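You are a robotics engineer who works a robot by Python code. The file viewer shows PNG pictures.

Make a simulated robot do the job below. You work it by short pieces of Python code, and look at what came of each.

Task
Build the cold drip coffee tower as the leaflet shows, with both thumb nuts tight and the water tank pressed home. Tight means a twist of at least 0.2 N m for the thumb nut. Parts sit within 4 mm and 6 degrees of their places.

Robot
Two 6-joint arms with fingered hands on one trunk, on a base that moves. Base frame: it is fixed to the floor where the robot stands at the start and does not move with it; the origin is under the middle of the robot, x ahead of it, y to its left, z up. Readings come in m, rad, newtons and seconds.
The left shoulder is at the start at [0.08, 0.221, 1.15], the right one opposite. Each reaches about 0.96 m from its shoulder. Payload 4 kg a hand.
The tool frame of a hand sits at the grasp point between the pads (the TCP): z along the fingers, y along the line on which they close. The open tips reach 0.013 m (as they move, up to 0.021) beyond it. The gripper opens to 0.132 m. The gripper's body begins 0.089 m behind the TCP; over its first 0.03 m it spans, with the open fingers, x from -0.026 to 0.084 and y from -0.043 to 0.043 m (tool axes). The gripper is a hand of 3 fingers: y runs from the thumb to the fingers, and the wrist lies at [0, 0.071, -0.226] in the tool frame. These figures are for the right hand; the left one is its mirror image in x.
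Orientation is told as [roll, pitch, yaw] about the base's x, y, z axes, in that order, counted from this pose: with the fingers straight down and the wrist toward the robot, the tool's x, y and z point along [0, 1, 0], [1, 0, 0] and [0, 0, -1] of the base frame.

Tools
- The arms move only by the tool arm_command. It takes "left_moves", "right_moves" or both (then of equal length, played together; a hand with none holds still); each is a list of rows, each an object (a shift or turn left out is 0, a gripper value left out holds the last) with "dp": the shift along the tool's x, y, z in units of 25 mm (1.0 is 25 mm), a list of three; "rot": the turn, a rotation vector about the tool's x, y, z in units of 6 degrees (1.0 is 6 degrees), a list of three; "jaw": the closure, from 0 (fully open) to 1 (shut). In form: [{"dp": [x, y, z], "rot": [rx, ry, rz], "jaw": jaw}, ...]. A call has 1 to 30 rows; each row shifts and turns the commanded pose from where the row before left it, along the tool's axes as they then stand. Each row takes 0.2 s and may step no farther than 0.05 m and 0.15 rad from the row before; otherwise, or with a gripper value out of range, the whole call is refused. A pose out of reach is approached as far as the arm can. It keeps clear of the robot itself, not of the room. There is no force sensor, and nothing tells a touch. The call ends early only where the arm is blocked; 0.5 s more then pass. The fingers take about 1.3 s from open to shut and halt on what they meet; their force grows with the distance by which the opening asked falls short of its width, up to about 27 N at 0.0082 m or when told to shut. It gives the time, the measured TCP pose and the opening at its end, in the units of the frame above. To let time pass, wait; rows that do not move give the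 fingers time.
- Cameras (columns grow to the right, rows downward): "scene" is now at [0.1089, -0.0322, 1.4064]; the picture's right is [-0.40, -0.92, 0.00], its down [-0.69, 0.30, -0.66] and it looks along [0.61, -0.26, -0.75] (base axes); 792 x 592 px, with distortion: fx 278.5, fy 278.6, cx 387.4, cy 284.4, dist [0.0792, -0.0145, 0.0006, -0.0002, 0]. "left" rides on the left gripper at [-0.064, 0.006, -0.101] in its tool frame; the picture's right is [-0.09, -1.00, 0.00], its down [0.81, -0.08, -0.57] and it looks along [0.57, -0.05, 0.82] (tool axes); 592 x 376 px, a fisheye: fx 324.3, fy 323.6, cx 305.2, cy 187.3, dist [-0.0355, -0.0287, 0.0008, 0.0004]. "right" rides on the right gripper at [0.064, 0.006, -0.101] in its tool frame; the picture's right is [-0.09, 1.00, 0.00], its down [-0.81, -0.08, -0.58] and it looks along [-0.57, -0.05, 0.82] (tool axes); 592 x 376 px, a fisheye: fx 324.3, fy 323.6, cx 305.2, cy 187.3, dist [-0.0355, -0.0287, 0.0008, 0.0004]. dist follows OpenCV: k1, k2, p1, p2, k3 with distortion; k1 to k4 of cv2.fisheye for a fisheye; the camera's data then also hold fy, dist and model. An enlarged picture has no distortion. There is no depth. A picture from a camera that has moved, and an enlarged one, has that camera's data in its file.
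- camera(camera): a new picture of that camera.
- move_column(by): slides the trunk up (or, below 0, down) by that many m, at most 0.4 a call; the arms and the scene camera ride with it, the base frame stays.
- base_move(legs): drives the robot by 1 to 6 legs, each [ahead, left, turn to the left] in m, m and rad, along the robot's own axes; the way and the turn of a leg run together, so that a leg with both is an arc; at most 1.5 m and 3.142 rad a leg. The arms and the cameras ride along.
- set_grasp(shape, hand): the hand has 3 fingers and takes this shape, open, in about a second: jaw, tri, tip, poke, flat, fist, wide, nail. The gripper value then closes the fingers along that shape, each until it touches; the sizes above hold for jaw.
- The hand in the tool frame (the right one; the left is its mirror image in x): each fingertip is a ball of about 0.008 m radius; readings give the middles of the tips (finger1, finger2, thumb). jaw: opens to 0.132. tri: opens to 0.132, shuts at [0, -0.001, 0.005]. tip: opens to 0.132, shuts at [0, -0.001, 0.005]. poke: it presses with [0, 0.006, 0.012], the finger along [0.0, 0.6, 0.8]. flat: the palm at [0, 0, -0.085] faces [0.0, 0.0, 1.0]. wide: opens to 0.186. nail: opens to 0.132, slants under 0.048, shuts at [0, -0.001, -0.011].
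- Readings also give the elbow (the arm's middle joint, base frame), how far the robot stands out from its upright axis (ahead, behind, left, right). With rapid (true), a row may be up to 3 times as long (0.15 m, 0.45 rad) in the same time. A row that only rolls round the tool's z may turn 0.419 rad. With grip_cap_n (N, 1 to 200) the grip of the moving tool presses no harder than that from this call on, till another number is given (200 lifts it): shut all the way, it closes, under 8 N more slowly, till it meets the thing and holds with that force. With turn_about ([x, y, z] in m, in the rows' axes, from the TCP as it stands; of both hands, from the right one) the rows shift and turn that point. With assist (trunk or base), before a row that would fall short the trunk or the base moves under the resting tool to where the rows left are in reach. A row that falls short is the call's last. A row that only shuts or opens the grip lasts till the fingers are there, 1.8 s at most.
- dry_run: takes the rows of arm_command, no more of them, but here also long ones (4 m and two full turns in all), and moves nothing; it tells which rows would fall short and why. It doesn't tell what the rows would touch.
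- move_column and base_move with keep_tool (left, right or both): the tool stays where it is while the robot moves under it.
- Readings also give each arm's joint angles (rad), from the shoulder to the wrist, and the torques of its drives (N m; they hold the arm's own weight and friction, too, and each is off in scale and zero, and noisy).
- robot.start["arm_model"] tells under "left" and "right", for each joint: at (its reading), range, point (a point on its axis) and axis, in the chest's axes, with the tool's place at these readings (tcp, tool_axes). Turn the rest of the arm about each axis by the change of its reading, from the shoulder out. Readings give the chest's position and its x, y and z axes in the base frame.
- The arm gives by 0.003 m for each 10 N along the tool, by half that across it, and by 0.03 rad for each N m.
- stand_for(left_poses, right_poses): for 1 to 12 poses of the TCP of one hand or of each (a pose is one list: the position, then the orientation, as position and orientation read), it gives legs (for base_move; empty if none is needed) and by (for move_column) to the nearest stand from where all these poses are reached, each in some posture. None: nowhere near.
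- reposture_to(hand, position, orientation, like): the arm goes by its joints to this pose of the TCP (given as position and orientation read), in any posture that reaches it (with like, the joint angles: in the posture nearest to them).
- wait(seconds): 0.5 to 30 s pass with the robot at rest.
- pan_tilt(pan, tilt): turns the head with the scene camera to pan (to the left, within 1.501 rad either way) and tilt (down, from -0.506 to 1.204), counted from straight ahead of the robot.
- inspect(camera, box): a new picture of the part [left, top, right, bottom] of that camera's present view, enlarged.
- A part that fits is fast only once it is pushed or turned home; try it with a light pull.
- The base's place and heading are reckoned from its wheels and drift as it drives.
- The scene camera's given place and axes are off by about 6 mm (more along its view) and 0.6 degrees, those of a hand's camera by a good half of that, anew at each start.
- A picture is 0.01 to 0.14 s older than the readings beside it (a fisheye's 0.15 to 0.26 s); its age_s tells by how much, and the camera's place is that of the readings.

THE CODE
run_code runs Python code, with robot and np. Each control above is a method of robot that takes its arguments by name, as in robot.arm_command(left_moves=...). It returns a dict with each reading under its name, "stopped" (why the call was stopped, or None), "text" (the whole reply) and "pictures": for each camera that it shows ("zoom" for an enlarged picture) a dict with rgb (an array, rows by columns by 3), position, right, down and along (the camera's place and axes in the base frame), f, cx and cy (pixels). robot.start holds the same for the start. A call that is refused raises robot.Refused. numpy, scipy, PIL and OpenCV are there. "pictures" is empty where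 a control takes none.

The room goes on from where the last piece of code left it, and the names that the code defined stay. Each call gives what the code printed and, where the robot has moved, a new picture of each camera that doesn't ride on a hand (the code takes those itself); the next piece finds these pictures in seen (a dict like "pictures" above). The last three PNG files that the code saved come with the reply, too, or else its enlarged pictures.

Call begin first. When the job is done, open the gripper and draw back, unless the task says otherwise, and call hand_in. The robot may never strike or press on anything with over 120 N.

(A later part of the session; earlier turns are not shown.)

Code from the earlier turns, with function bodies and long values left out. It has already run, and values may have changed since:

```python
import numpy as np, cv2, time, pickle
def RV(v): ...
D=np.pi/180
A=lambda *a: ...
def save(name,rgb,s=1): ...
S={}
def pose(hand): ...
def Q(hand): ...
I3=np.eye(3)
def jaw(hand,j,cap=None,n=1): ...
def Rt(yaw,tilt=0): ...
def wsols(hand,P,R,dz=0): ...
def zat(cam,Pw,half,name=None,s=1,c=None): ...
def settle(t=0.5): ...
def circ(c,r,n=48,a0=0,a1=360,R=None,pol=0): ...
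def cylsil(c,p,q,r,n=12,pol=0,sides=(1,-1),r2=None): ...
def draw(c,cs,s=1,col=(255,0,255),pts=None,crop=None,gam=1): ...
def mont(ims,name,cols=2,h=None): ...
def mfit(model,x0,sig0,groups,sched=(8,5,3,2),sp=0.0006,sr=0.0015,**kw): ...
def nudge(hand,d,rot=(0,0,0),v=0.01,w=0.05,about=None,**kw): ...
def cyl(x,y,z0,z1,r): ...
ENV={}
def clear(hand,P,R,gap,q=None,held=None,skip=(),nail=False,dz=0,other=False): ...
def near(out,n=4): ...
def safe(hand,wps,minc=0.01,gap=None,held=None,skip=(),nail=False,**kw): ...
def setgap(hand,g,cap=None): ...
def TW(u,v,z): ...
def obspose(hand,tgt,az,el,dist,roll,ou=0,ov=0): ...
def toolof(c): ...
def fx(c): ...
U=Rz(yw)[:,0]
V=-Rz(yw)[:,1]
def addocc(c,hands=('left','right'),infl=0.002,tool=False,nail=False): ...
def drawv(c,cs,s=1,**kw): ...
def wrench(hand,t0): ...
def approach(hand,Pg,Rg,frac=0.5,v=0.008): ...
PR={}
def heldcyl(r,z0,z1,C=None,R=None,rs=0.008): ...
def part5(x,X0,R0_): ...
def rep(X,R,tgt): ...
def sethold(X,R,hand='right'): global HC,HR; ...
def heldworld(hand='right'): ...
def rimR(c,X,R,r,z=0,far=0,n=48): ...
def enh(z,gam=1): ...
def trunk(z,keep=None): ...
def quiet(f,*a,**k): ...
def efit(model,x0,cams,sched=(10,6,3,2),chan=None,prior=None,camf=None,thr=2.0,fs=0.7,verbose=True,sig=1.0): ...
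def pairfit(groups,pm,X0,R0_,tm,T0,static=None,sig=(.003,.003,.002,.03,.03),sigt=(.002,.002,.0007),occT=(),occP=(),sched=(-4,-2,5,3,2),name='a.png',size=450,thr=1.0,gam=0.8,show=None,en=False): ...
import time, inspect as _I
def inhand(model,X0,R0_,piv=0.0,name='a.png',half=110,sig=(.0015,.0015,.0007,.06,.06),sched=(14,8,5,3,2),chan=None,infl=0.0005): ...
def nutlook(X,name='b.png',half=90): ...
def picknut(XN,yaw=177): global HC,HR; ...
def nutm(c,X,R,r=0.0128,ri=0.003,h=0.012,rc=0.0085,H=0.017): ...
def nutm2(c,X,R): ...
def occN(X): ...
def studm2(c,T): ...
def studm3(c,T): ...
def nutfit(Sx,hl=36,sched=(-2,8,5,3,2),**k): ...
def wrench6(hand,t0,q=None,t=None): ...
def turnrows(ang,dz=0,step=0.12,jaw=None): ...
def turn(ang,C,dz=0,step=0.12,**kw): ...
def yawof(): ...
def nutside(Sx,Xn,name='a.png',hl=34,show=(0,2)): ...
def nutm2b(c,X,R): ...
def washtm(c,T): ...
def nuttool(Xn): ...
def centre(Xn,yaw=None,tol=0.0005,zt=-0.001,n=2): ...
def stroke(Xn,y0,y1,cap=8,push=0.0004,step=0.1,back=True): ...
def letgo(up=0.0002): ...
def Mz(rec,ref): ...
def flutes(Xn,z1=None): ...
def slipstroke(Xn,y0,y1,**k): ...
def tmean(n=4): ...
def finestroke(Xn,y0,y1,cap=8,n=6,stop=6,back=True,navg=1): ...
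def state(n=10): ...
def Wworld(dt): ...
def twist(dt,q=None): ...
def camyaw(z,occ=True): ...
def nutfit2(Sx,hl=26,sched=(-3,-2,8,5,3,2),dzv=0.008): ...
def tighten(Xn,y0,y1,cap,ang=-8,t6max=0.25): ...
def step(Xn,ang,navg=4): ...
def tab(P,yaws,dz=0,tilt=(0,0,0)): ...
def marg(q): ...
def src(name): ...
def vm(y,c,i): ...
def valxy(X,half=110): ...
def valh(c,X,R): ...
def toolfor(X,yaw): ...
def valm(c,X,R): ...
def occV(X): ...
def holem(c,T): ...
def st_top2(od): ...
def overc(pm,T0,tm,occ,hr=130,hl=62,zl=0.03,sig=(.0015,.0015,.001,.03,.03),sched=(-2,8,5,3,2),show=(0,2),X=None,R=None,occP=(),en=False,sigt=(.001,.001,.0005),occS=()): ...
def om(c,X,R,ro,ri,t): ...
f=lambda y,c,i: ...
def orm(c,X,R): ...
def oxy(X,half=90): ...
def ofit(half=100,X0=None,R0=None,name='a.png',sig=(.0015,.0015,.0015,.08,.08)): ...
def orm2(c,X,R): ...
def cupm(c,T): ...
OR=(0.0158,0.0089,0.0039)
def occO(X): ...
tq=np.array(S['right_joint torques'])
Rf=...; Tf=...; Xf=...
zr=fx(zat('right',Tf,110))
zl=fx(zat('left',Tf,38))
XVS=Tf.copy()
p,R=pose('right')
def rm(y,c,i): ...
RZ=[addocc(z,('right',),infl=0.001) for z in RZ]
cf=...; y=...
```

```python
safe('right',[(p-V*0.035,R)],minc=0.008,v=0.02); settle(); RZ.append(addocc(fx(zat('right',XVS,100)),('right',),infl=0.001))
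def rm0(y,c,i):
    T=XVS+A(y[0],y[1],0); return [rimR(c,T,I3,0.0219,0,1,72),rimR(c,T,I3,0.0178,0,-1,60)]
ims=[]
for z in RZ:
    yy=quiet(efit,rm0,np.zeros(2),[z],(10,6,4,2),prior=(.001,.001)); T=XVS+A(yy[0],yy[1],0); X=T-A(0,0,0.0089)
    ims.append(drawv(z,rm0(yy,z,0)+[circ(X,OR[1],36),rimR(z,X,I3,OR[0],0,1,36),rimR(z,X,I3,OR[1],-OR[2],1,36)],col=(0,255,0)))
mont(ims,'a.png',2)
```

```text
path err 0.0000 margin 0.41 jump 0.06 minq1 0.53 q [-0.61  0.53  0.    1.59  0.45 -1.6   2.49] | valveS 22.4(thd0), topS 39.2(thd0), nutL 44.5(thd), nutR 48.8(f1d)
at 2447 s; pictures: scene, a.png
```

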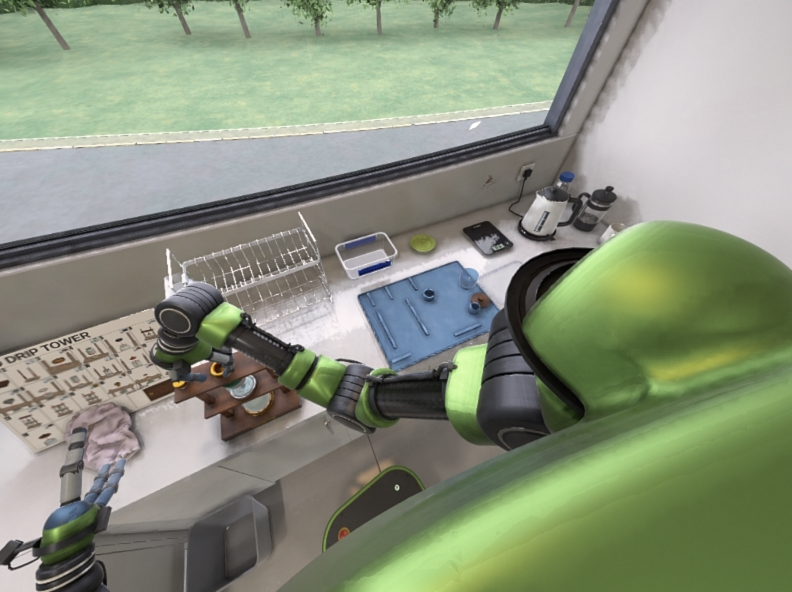

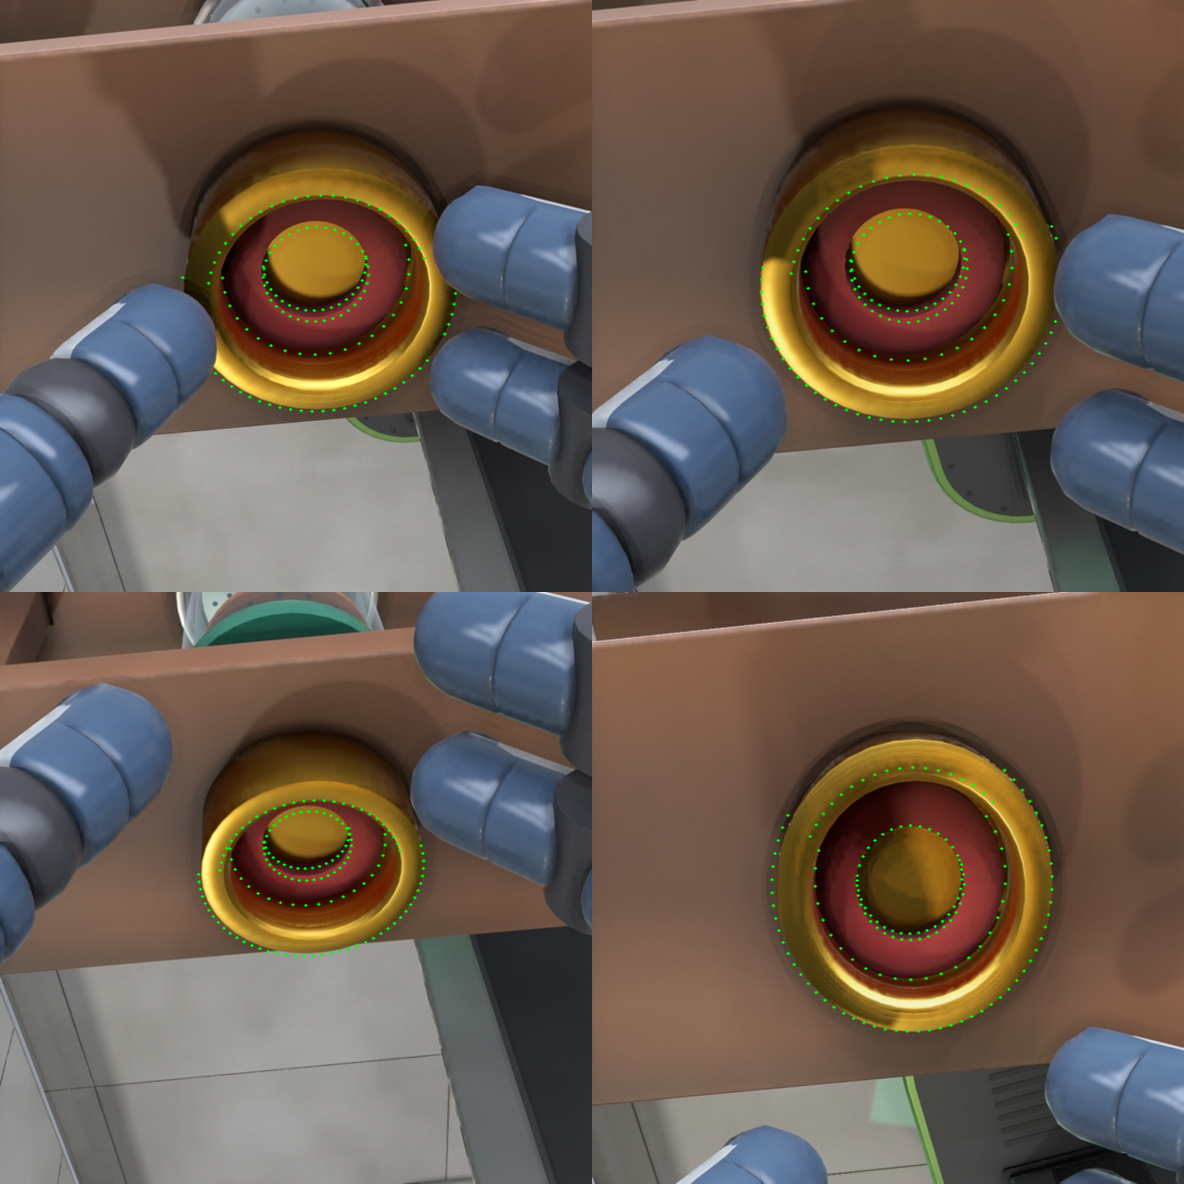

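```python
XT=A(*PR['tank'][:3])
def tab2(P,yaws,dz):
    out=[]
    for y in yaws:
        so=[q for q in wsols('right',P,Rt(y),dz) if marg(q)>0 and q[5]<0]
        out.append('%d:'%y+(','.join('%s%.2f(e%.2f)'%('-' if q[6]>0 else '+',marg(q),q[3]) for q in so) or 'x'))
    print('   '.join(out))
for dz in (0,-0.05,-0.1,-0.15,-0.2):
    print('dz',dz); tab2(XT-A(0,0,0.012),[-160,180,170,160,150,140],dz); tab2(XT+A(0,0,0.06),[-160,180,170,160,150,140],dz)
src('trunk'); print(pose('left')[0],Q('left').round(2))
```

```text
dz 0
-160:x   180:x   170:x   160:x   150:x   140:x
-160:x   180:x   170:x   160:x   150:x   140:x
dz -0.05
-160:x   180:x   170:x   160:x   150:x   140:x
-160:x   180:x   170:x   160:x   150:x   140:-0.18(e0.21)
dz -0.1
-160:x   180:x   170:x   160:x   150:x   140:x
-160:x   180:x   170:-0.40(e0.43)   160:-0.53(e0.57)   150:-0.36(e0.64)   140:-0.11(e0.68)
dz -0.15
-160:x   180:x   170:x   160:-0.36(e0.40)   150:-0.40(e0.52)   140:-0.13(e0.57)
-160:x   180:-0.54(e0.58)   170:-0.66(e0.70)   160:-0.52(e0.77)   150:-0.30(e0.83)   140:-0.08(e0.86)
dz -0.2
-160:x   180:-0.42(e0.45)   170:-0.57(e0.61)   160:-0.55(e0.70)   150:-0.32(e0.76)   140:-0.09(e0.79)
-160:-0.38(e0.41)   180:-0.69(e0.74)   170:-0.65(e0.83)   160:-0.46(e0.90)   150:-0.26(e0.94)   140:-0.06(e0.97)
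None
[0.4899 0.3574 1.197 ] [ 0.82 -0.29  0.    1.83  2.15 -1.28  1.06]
at 2447 s; pictures: none, as the robot has not moved
```

```python
pl,Rl=pose('left')
for dz in (0,-0.1,-0.15,-0.19):
    so=wsols('left',pl,Rl,dz); print(dz,[q.round(2) for q in so])
    q=min(so,key=lambda q:np.abs(q-Q('left')).max()); print('   ',near(clear('left',pl,Rl,0.132,q=q,dz=dz)))
for dz in (0,-0.1,-0.19): tab2(A(0.56,-0.5,1.10),[-150,-165,180],dz)
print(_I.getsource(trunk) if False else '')
import subprocess; print(subprocess.run("grep -n -A12 'def trunk' lib*.py | head -40",shell=True,capture_output=True,text=True).stdout)
```

```text
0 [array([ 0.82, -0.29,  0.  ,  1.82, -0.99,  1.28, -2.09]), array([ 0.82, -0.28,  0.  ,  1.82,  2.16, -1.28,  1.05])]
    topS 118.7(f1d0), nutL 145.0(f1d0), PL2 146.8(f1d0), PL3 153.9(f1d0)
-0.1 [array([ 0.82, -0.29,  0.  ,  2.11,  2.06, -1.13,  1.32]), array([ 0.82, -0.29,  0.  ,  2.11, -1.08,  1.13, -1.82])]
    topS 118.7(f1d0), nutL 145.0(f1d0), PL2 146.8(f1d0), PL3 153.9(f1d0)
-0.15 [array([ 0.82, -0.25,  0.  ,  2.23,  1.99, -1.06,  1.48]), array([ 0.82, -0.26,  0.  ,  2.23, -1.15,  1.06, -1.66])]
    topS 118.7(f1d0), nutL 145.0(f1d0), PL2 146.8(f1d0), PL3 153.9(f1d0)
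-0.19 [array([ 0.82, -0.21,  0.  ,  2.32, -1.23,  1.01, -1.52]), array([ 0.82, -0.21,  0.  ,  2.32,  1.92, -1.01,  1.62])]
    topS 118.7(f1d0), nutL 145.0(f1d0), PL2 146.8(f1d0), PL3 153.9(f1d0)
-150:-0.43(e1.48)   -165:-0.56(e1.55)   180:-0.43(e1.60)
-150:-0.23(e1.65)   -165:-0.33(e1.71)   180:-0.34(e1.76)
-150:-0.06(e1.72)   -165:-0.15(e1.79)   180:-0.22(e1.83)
at 2447 s; pictures: none, as the robot has not moved
```

```python
p,R=pose('right'); setgap('right',0.05)
safe('right',[(p+A(0.03,-0.03,0.03),R),(A(0.585,0.0,1.215),Rt(-105)),(A(0.58,-0.2,1.19),Rt(-125)),(A(0.54,-0.56,1.06),Rt(-175))],minc=0.01); settle()
trunk(1.39,'both'); settle(); print(S['chest position'],pose('right')[0],pose('left')[0],Q('right').round(2),Q('left').round(2))
setgap('right',0.098)
Rg=Rt(168); Pg=XT-Rg@A(0,0.001,-0.012)
safe('right',[(Pg+A(-0.01,0.05,0.12),Rg),(Pg+A(0,0,0.07),Rg)],minc=0.01); settle(); print(Q('right').round(2))
TZ=[addocc(fx(zat('right',XT-A(0,0,0.025),130)),('right',))]; save('a.png',draw(TZ[0],[circ(XT,0.0376),circ(XT-A(0,0,0.05),0.0376)],1.4))
```

```text
path err 0.0000 margin 0.23 jump 0.05 minq1 0.27 q [ 0.74  0.38  0.    1.41  0.51 -1.31  2.31] | valveS 33.1(thd0), nutR 43.0(f1d0), topS 48.8(thd0), PR3 51.5(f1d0)
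[0.00471, -0.002, 1.3897] [ 0.5392 -0.5605  1.0587] [0.4891 0.3559 1.1978] [ 0.74  0.56  0.    1.72  0.5  -1.73  2.54] [ 0.82 -0.22  0.    2.33  1.92 -1.02  1.62]
path err 0.0000 margin 0.30 jump 0.12 minq1 0.58 q [ 0.94  0.92  0.    0.83  0.47 -1.23  2.38] | tank 48.2(f2d0), tlidK 100.2(f1d0), vstand 104.2(f2d0), tlid 114.2(f1d0)
[ 0.94  0.91  0.    0.86  0.47 -1.24  2.38]
at 2464 s; pictures: scene, a.png
```

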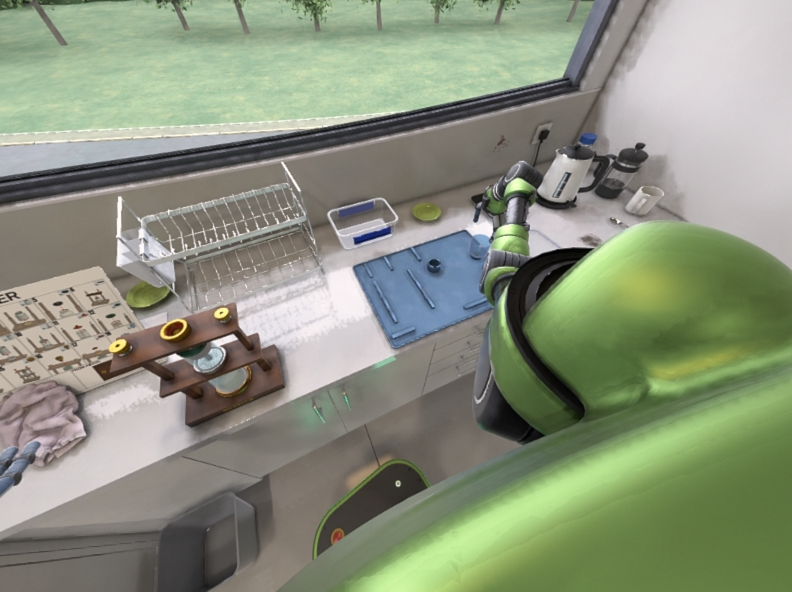

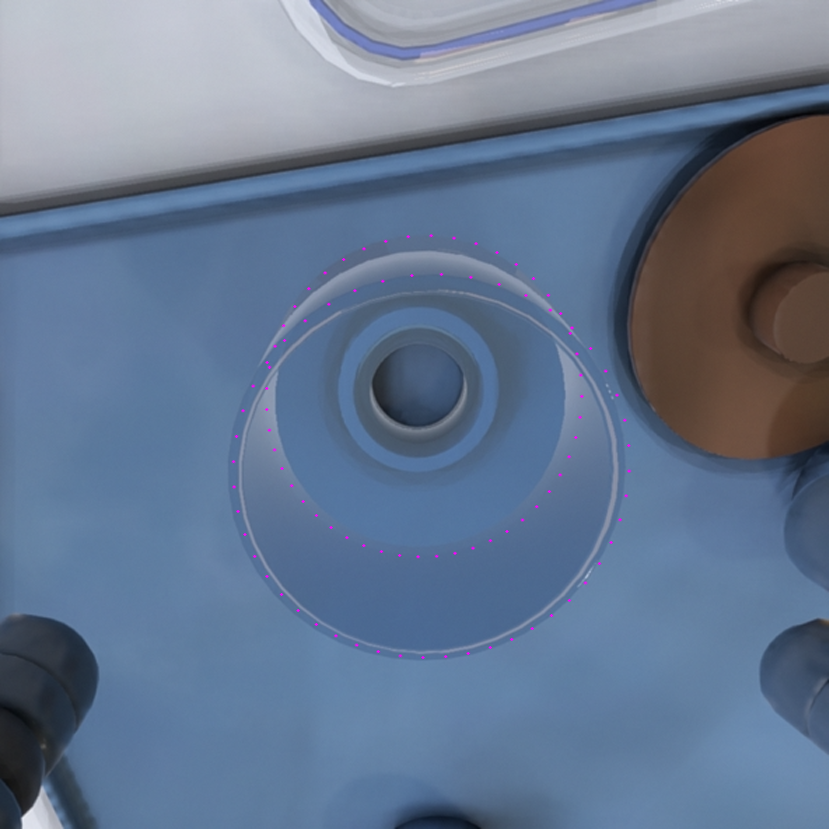

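```python
p,R=pose('right')
for d in (U*0.055+A(0,0,-0.015),-U*0.02+A(0,0,-0.03)):
    safe('right',[(p+d,R)],minc=0.008,v=0.02); settle()
    TZ.append(addocc(fx(zat('right',XT-A(0,0,0.018),150)),('right',)))
mont([drawv(enh(c),[circ(XT,0.0376)]) for c in TZ],'a.png',3,660)
```

```text
path err 0.0000 margin 0.52 jump 0.08 minq1 0.77 q [ 0.87  0.77  0.    1.07  0.42 -1.28  2.48] | tank 41.0(f1d0), vstand 87.0(f1d0), tlidK 95.3(f1d0), tlid 102.3(f1d0)
path err 0.0000 margin 0.55 jump 0.16 minq1 0.81 q [ 0.96  1.    0.    0.59  0.51 -1.09  2.27] | tank 20.2(f2d0), tlidK 71.9(f2d0), vstand 81.0(f2d0), tlid 84.0(f2d0)
at 2468 s; pictures: scene, a.png
```

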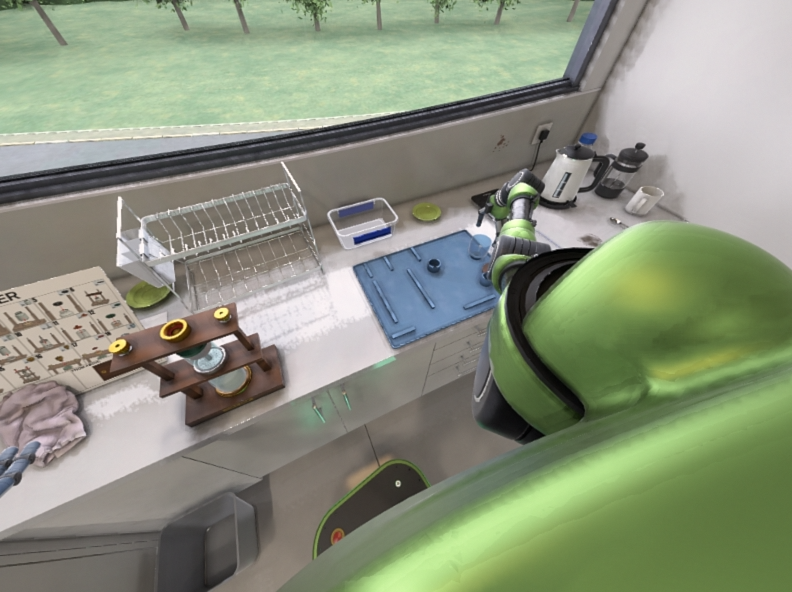

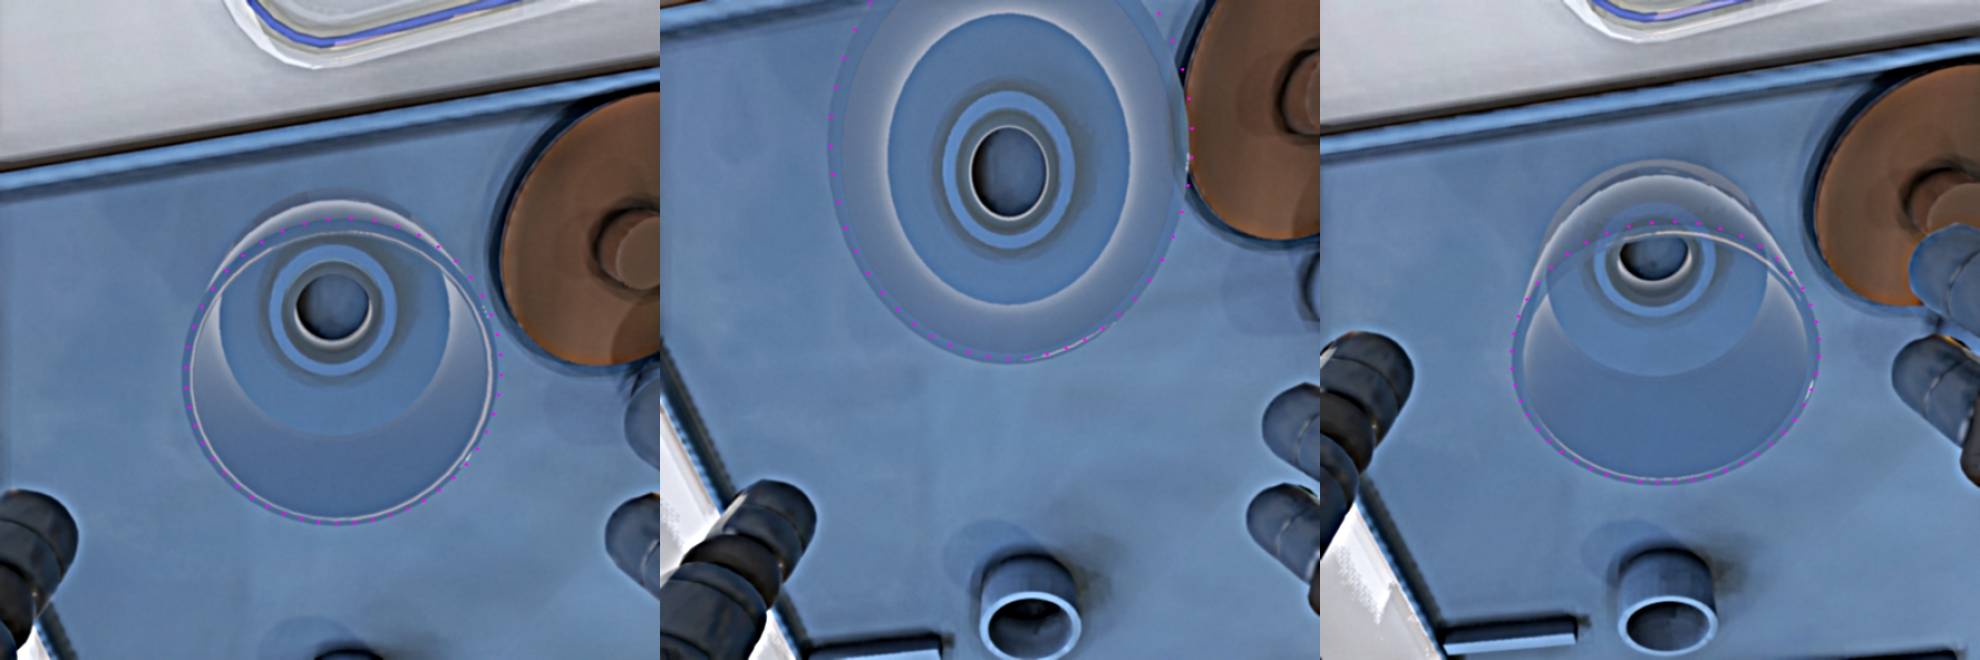

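```python
def tk(y,c,i):
    X=y[:3]; cs=[rimR(c,X,I3,y[3],0,1,90) if i!=1 else circ(X,y[3],90),circ(X-A(0,0,y[5]),y[4],90)]
    if i!=1: cs.append(rimR(c,X,I3,y[3],-y[6],-1,90))
    return cs
y,cf,dv=mfit(tk,np.r_[XT+A(0.0005,0.0005,0),0.0376,0.035,0.047,0.05],[.002,.002,.002,.001,.002,.004,.004],[[c] for c in TZ],(8,6,4,3,2),sp=0.0005,sr=0.001,thr=0.7); print(y,(dv[:,:3]*1000).round(1))
mont([drawv(enh(c),tk(y,c,i)) for i,c in enumerate(cf)],'a.png',3,660)
```

```text
fit: inliers ['161/175 0.14', '155/158 0.12', '151/162 0.10']
[ 0.5492 -0.77    0.9339  0.0379  0.0349  0.0517  0.0528] [[-0.2  0.5 -0. ]
 [-0.2 -0.2 -0.1]
 [ 0.5 -0.3  0.1]]
at 2468 s; pictures: a.png
```

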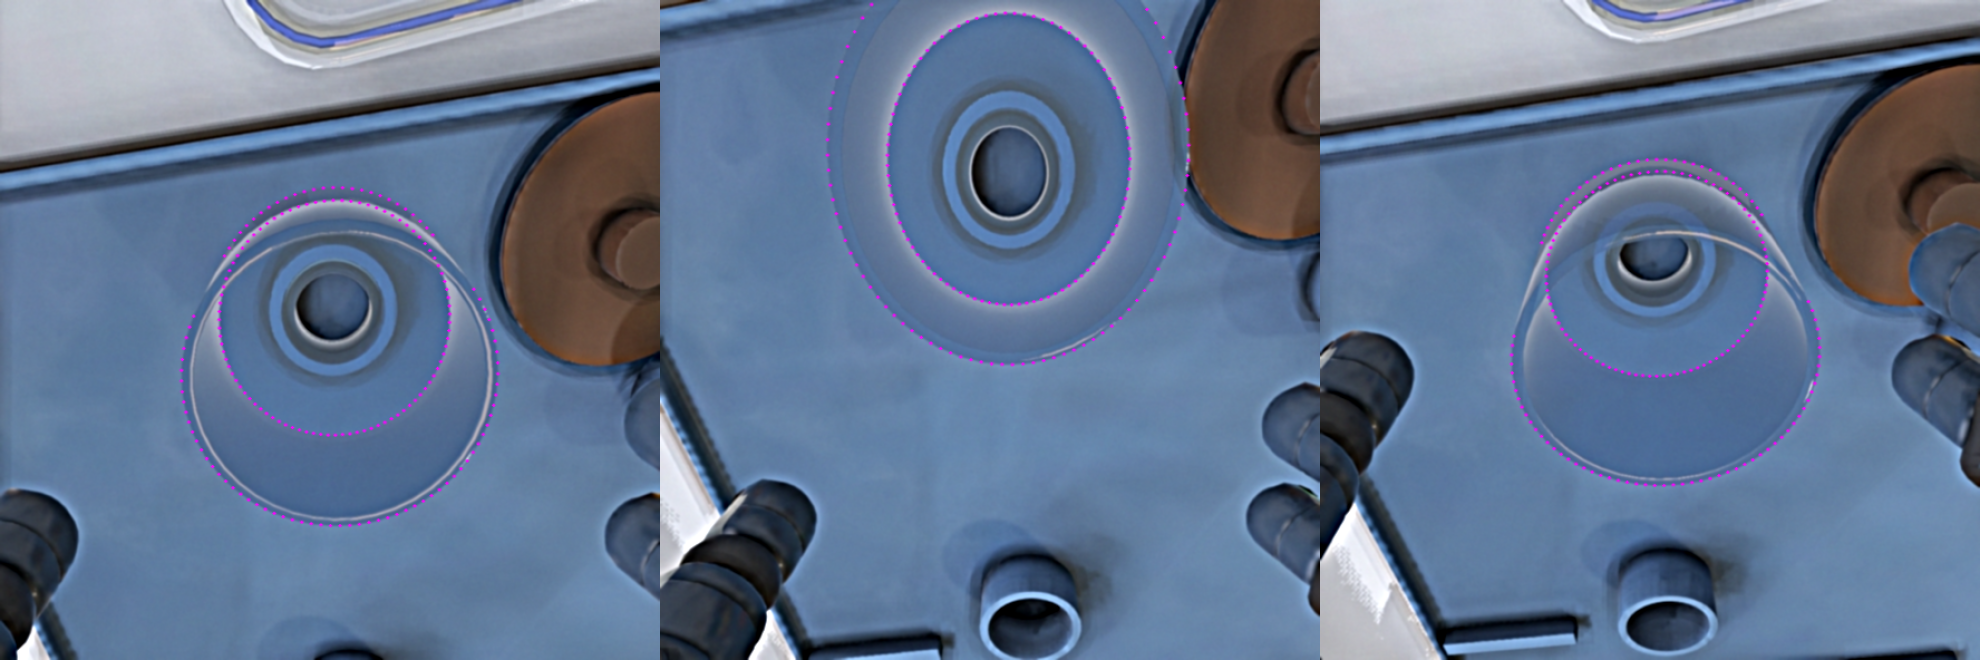

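```python
XT=y[:3].copy(); TKD=(0.038,0.035,0.0517,0.053)
ENV['tank']=cyl(XT[0],XT[1],0.853,XT[2],0.038)
def tkm(c,X,R):
    return [rimR(c,X,R,0.0379,0,1,90),rimR(c,X,R,0.0349,-0.0517,0,90),rimR(c,X,R,0.0379,-0.0528,-1,90)]
def txy(X,half=190):
    z1=addocc(fx(zat('right',X-A(0,0,0.015),half)),('right',),infl=0.001)
    yy=quiet(efit,lambda y,c,i:tkm(c,A(y[0],y[1],X[2]+y[2]),I3),np.r_[X[:2],0],[z1],(8,5,3,2),prior=(.0015,.0015,.0005),thr=0.7); Xn=A(yy[0],yy[1],X[2]+yy[2])
    p,R=toolof(z1); print('in tool',(R.T@(Xn-p)*1000).round(1),'z',Xn[2].round(4)); return Xn,z1
Pg=XT-Rg@A(0,0.0003,-0.012)
safe('right',[(Pg+A(0,0,0.036),Rg)],minc=0.004,v=0.015); settle(); X,z1=txy(XT)
Pg=A(X[0],X[1],XT[2])-Rg@A(0,0.0003,-0.012)
print(near(clear('right',Pg,Rg,0.098,skip=())))
c=approach('right',Pg,Rg); X,z1=txy(XT,220); print(Q('right').round(2),np.array(S['right_fingertips'])*1000)
save('a.png',drawv(z1,tkm(z1,X,I3),1.3))
```

```text
path err 0.0000 margin 0.63 jump 0.08 minq1 0.91 q [ 0.93  0.91  0.    0.74  0.48 -1.14  2.34] | tank 19.3(thd0), tlidK 67.2(f1d0), vstand 75.6(f2d0), tlid 79.9(f1d0)
in tool [-0.8 -0.  24.1] z 0.9342
tank 10.1(thd0), tlidK 34.5(f1d0), tlid 43.9(f1d0), vstand 52.2(f2d0)
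left to go [ 0.1 -0.6  0.8] [ 0.06 -0.01  0.39]
in tool [  1.5  -1.2 -13.1] z 0.9342
[ 0.94  0.9   0.    0.66  0.5  -1.06  2.29] [[ 11.4  56.7   6.5]
 [-12.1  57.5   4.9]
 [  0.3 -58.6   4. ]]
at 2473 s; pictures: scene, a.png
```

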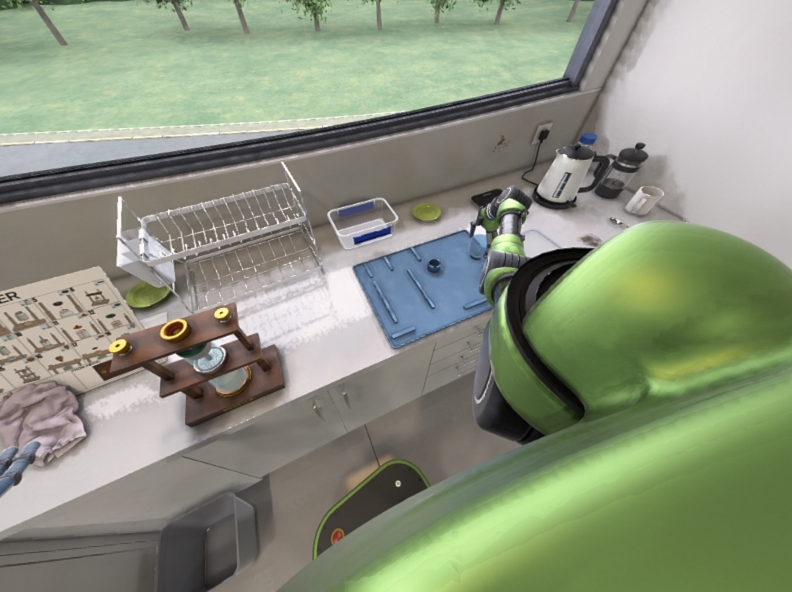

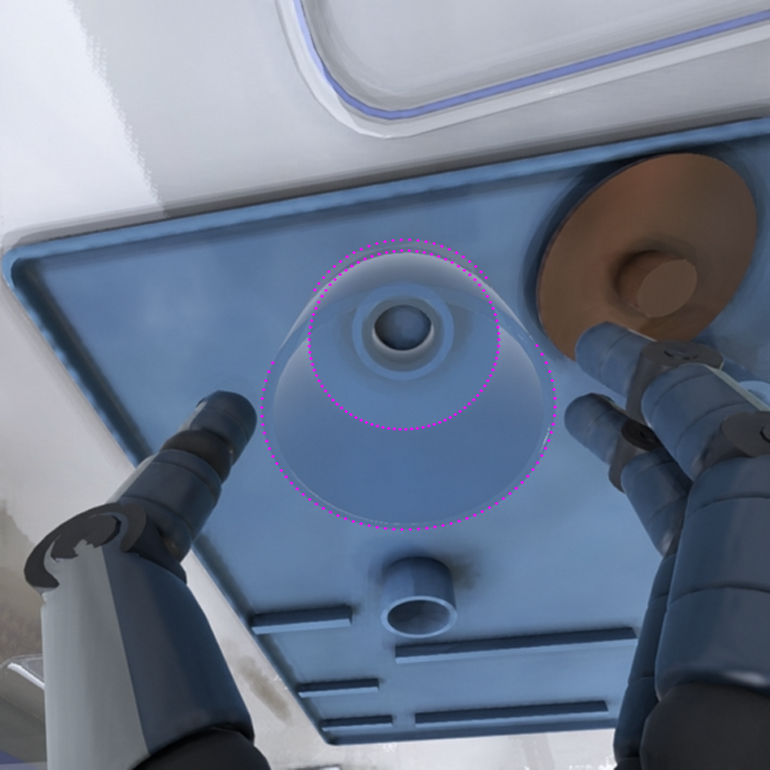

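```python
p,R=pose('right'); nudge('right',R@A(0.0013,-0.0013,0),v=0.002); settle(); X,z1=txy(XT,220)
tq=np.array(S['right_joint torques'])
setgap('right',0.082); jaw('right',1.0,10); settle(); print(S['right_finger_gap'],np.array(S['right_fingertips'])*1000,wrench('right',tq))
p,R=toolof(z1); HC,HR=inhand(tkm,R.T@(X-p),R.T,piv=-0.018,sched=(8,5,3,2),half=220,name='b.png')
nudge('right',[0,0,0.006],v=0.002); settle(); print(wrench('right',tq))
nudge('right',[0,0,0.04],v=0.006); settle(); print(S['right_finger_gap'],pose('right')[0])
HC,HR=inhand(tkm,HC,HR,piv=-0.018,sched=(8,5,3,2),half=220)
```

```text
in tool [  0.6   0.3 -12.4] z 0.9338
0.0688 [[ 11.8  43.    5.5]
 [-11.5  42.1   4.8]
 [  0.7 -42.8   3.6]] [-0.2512 -0.2205 -0.2119]
fit: inliers ['141/165 0.13']
in tool [  0.4621   1.3813 -12.9688] pivot [0.439  1.1151 5.0292] lean deg [-0.07 -0.85]
[ 0.3355  0.1749 -0.6393]
0.0688 [ 0.5497 -0.7701  0.9683]
fit: inliers ['140/162 0.14']
in tool [  0.4325   1.3834 -12.9532] pivot [0.4156 1.1286 5.045 ] lean deg [-0.05 -0.81]
at 2481 s; pictures: scene, b.png, a.png
```

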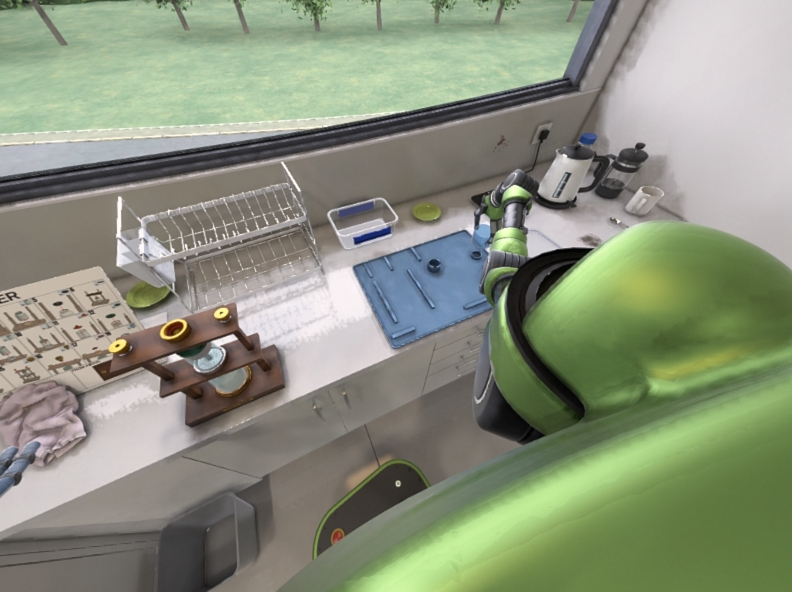

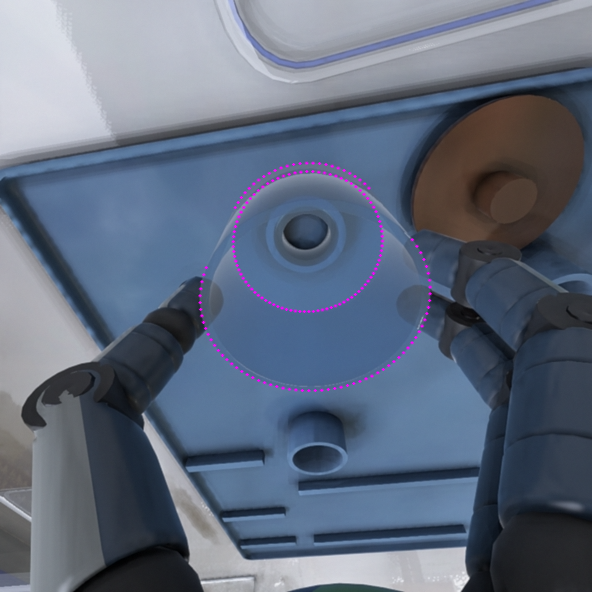

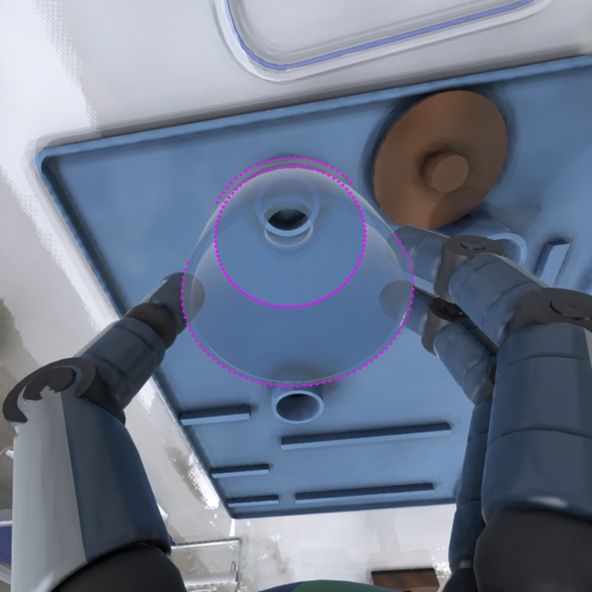

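```python
ENV['tstand']=cyl(XT[0],XT[1],0.853,0.88,0.02); del ENV['tank']
held=np.vstack([heldcyl(0.038,-0.056,0),heldcyl(0.016,-0.08,-0.056)])
p,R=pose('right')
safe('right',[(p+A(0,0.01,0.025),R),toolfor(A(0.56,-0.56,1.03),-178)],minc=0.005,held=held,v=0.02,w=0.08); settle()
trunk(1.58,'left'); settle(); print(S['chest position'],pose('right')[0],pose('left')[0],Q('right').round(2),Q('left').round(2),S['right_finger_gap'])
po=obspose('left',TW(0,0,1.162),124,1.5,0.33,-120,0,5); safe('left',[po],minc=0.02); settle()
wps=[toolfor(A(0.60,-0.3,1.24),-140),toolfor(A(0.59,-0.05,1.262),-108),toolfor(XVS+A(0,0,0.105),-100),toolfor(XVS+A(0,0,0.095),-100)]
safe('right',wps,minc=0.008,held=held,v=0.025,w=0.08); settle(); print(Q('right').round(2),S['right_finger_gap'])
HC2,HR2=inhand(tkm,HC,HR,piv=-0.018,sched=(6,4,3,2),half=220,name='b.png')
zl=fx(zat('left',XVS+A(0,0,0.035),80)); save('a.png',np.rot90(zl['rgb']),1.5)
```

```text
path err 0.0000 margin 0.41 jump 0.10 minq1 0.54 q [ 0.69  0.54  0.    1.61  0.43 -1.59  2.55] | tstand 33.7(held), fstand 58.8(held), tray 60.2(held), counter 62.7(held)
[0.00491, -0.0033, 1.579] [ 0.5633 -0.5598  1.206 ] [0.4886 0.3547 1.1961] [ 0.7   0.55  0.    1.61  0.44 -1.61  2.56] [ 0.82 -0.29  0.    1.83  2.15 -1.28  1.06] 0.0691
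path err 0.0000 margin 0.73 jump 0.06 minq1 -0.29 q [ 0.85 -0.24  0.    1.82  1.91 -1.17  1.76] | topS 108.2(f1d0), nutL 127.1(thd0), PL2 135.9(f1d0), midS 137.0(f1d0)
path err 0.0000 margin 0.15 jump 0.04 minq1 0.44 q [-0.57  0.64  0.    1.54  0.48 -1.66  2.49] | valveS 15.3(held), nutR 22.2(held), PR3 29.0(held), topS 33.0(held)
[-0.57  0.63  0.    1.57  0.48 -1.68  2.5 ] 0.069
fit: inliers ['142/161 0.12']
in tool [  0.6148   1.2878 -12.9163] pivot [0.5727 1.0359 5.0819] lean deg [-0.13 -0.8 ]
at 2501 s; pictures: scene, b.png, a.png
```

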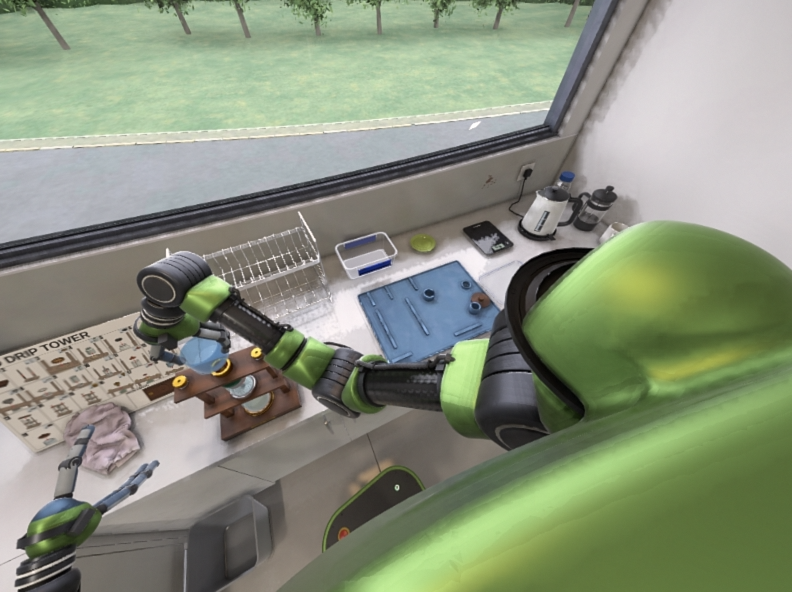

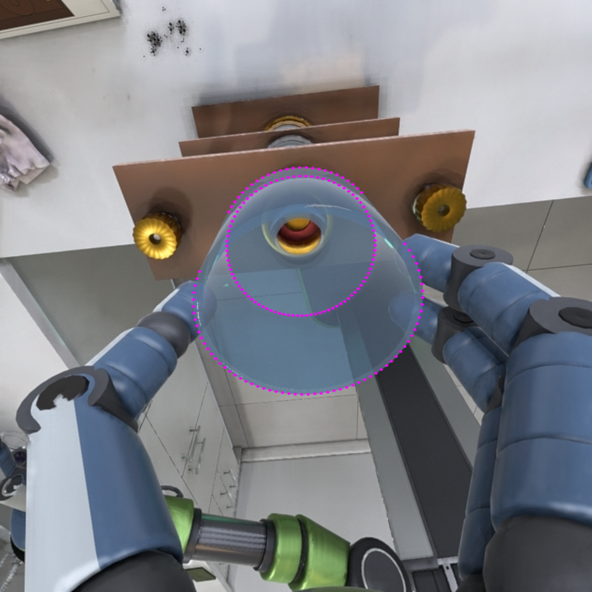

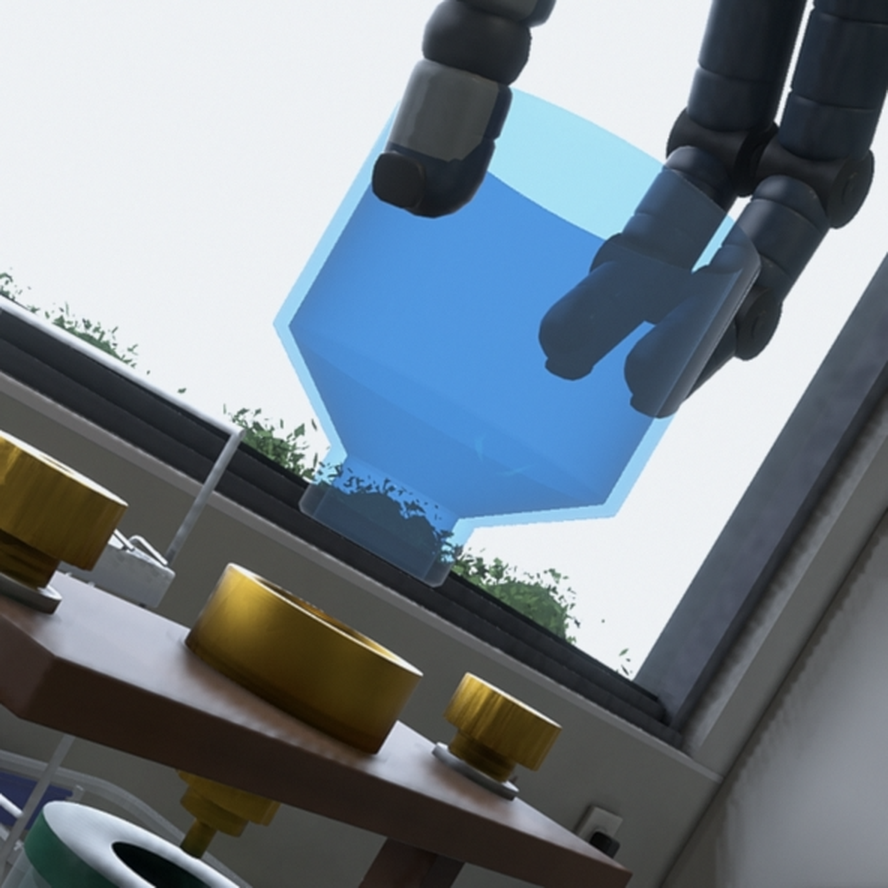

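```python
HC,HR=HC2,HR2
TK=dict(rs=0.0157,zc=0.0665,zs=0.0795)
def tkl(c,X,R,T=None):
    T=TK if T is None else T; a=R[:,2]
    return cylsil(c,X-a*0.051,X-a*0.002,0.0379,24)+cylsil(c,X-a*(T['zc']-0.001),X-a*0.054,T['rs']+0.0016,12,r2=0.0363)+cylsil(c,X-a*(T['zs']-0.002),X-a*(T['zc']+0.001),T['rs'],12)+[rimR(c,X,R,T['rs']-0.001,-T['zs'],1,48),rimR(c,X,R,0.0379,0,-1,60)]
X,R=heldworld(); zl=addocc(fx(zat('left',XVS+A(0,0,0.04),70)),infl=0.001); zs=addocc(fx(zat('left',XVS+A(0,0,0.012),36)),infl=0.001)
def mm(y,c,i):
    Xx,Rr=part5(y,X,R); return tkl(c,Xx,Rr,dict(rs=y[5],zc=y[6],zs=y[7]))
y=efit(mm,np.r_[np.zeros(5),0.0157,0.0665,0.0795],[zl,zs],(12,8,6,4,3,2),prior=(.001,.001,.001,.01,.01,.001,.003,.003),thr=1.0); print(y)
mont([drawv(enh(c),mm(y,c,i)) for i,c in enumerate([zl,zs])],'a.png',2,750)
```

```text
fit: inliers ['127/131 0.18', '65/68 0.15']
[-0.0002 -0.0014  0.0015 -0.0016 -0.0015  0.016   0.0676  0.0817]
at 2501 s; pictures: a.png
```

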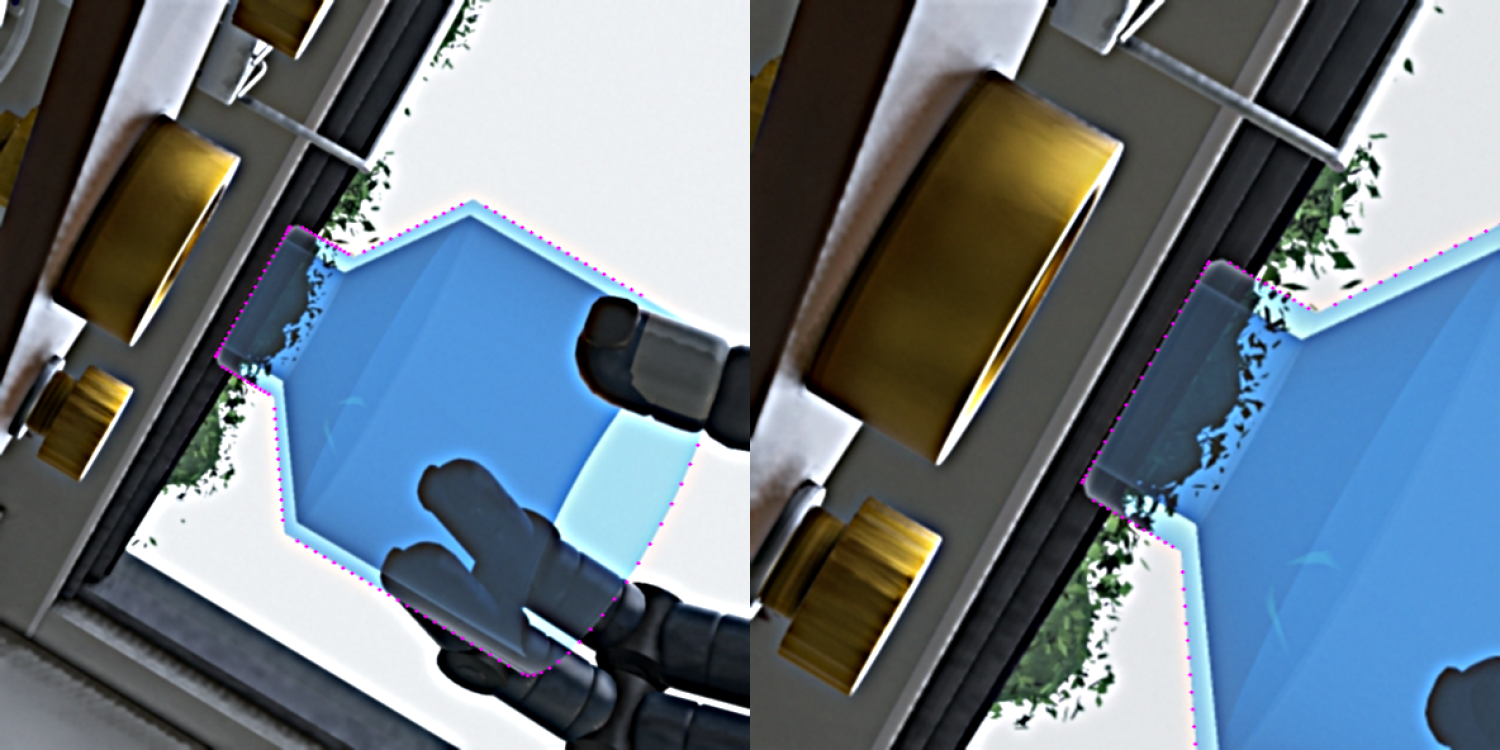

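```python
TK=dict(rs=0.016,zc=0.0676,zs=0.0817)
def tkm2(c,X,R): return tkm(c,X,R) if c['cam']=='right' else tkl(c,X,R)
def cupm2(c,T):
    if c['cam']=='right': return [rimR(c,T,I3,0.0219,0,1,72)]
    return cylsil(c,T-A(0,0,0.0165),T-A(0,0,0.001),0.0219,14)+[rimR(c,T,I3,0.0219,-0.0175,-1,48),rimR(c,T,I3,0.0219,0,0,72)]
def overt(T0,X=None,R=None,sig=(.001,.001,.001,.01,.01),sigt=(.0004,.0004,.0002),sched=(8,5,3,2),show=(0,3),hl=40):
    if X is None: X,R=heldworld()
    od=[cyl(X[0],X[1],X[2]-0.055,X[2],0.039),cyl(X[0],X[1],X[2]-0.082,X[2],0.0165)]
    g=[[addocc(zat('right',X-A(0,0,0.03),200),('right',),infl=0.001),addocc(zat('right',T0,80),('right',),infl=0.001)],[addocc(zat('left',T0+A(0,0,0.035),75),infl=0.001),addocc(zat('left',T0+A(0,0,0.002),hl),infl=0.001),addocc(zat('left',TW(0,0,1.12),140),infl=0.001)]]
    Xf,Rf,Tf=pairfit(g,tkm2,X,R,cupm2,T0,static=st_top2(od+[ENV['nutL'],ENV['nutR'],ENV['valveS']]),sig=sig,sigt=sigt,occT=od[1:],occP=[ENV['valveS']],sched=sched,size=750,show=show,en=True)
    B=Xf-Rf[:,2]*TK['zs']; print('spout end:',end=' '); rep(B,Rf,Tf); return Xf,Rf,Tf,B
Xf,Rf,Tf,B=overt(XVS,sched=(12,8,5,3,2),show=(0,1,3))
```

```text
fit: inliers ['182/230 0.20', '91/109 0.31', '255/299 0.37', '150/210 0.38', '384/458 0.45']
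cams [[-0.1, -1.1, 1.5], [-0.6, -0.2, -0.1]] target u,v -1.46 0.00 z 1.1573
spout end: off u,v,z mm [ 0.34 -0.42 15.77] lean toward u,v deg [ 0.14 -0.21]
at 2501 s; pictures: none, as the robot has not moved
```

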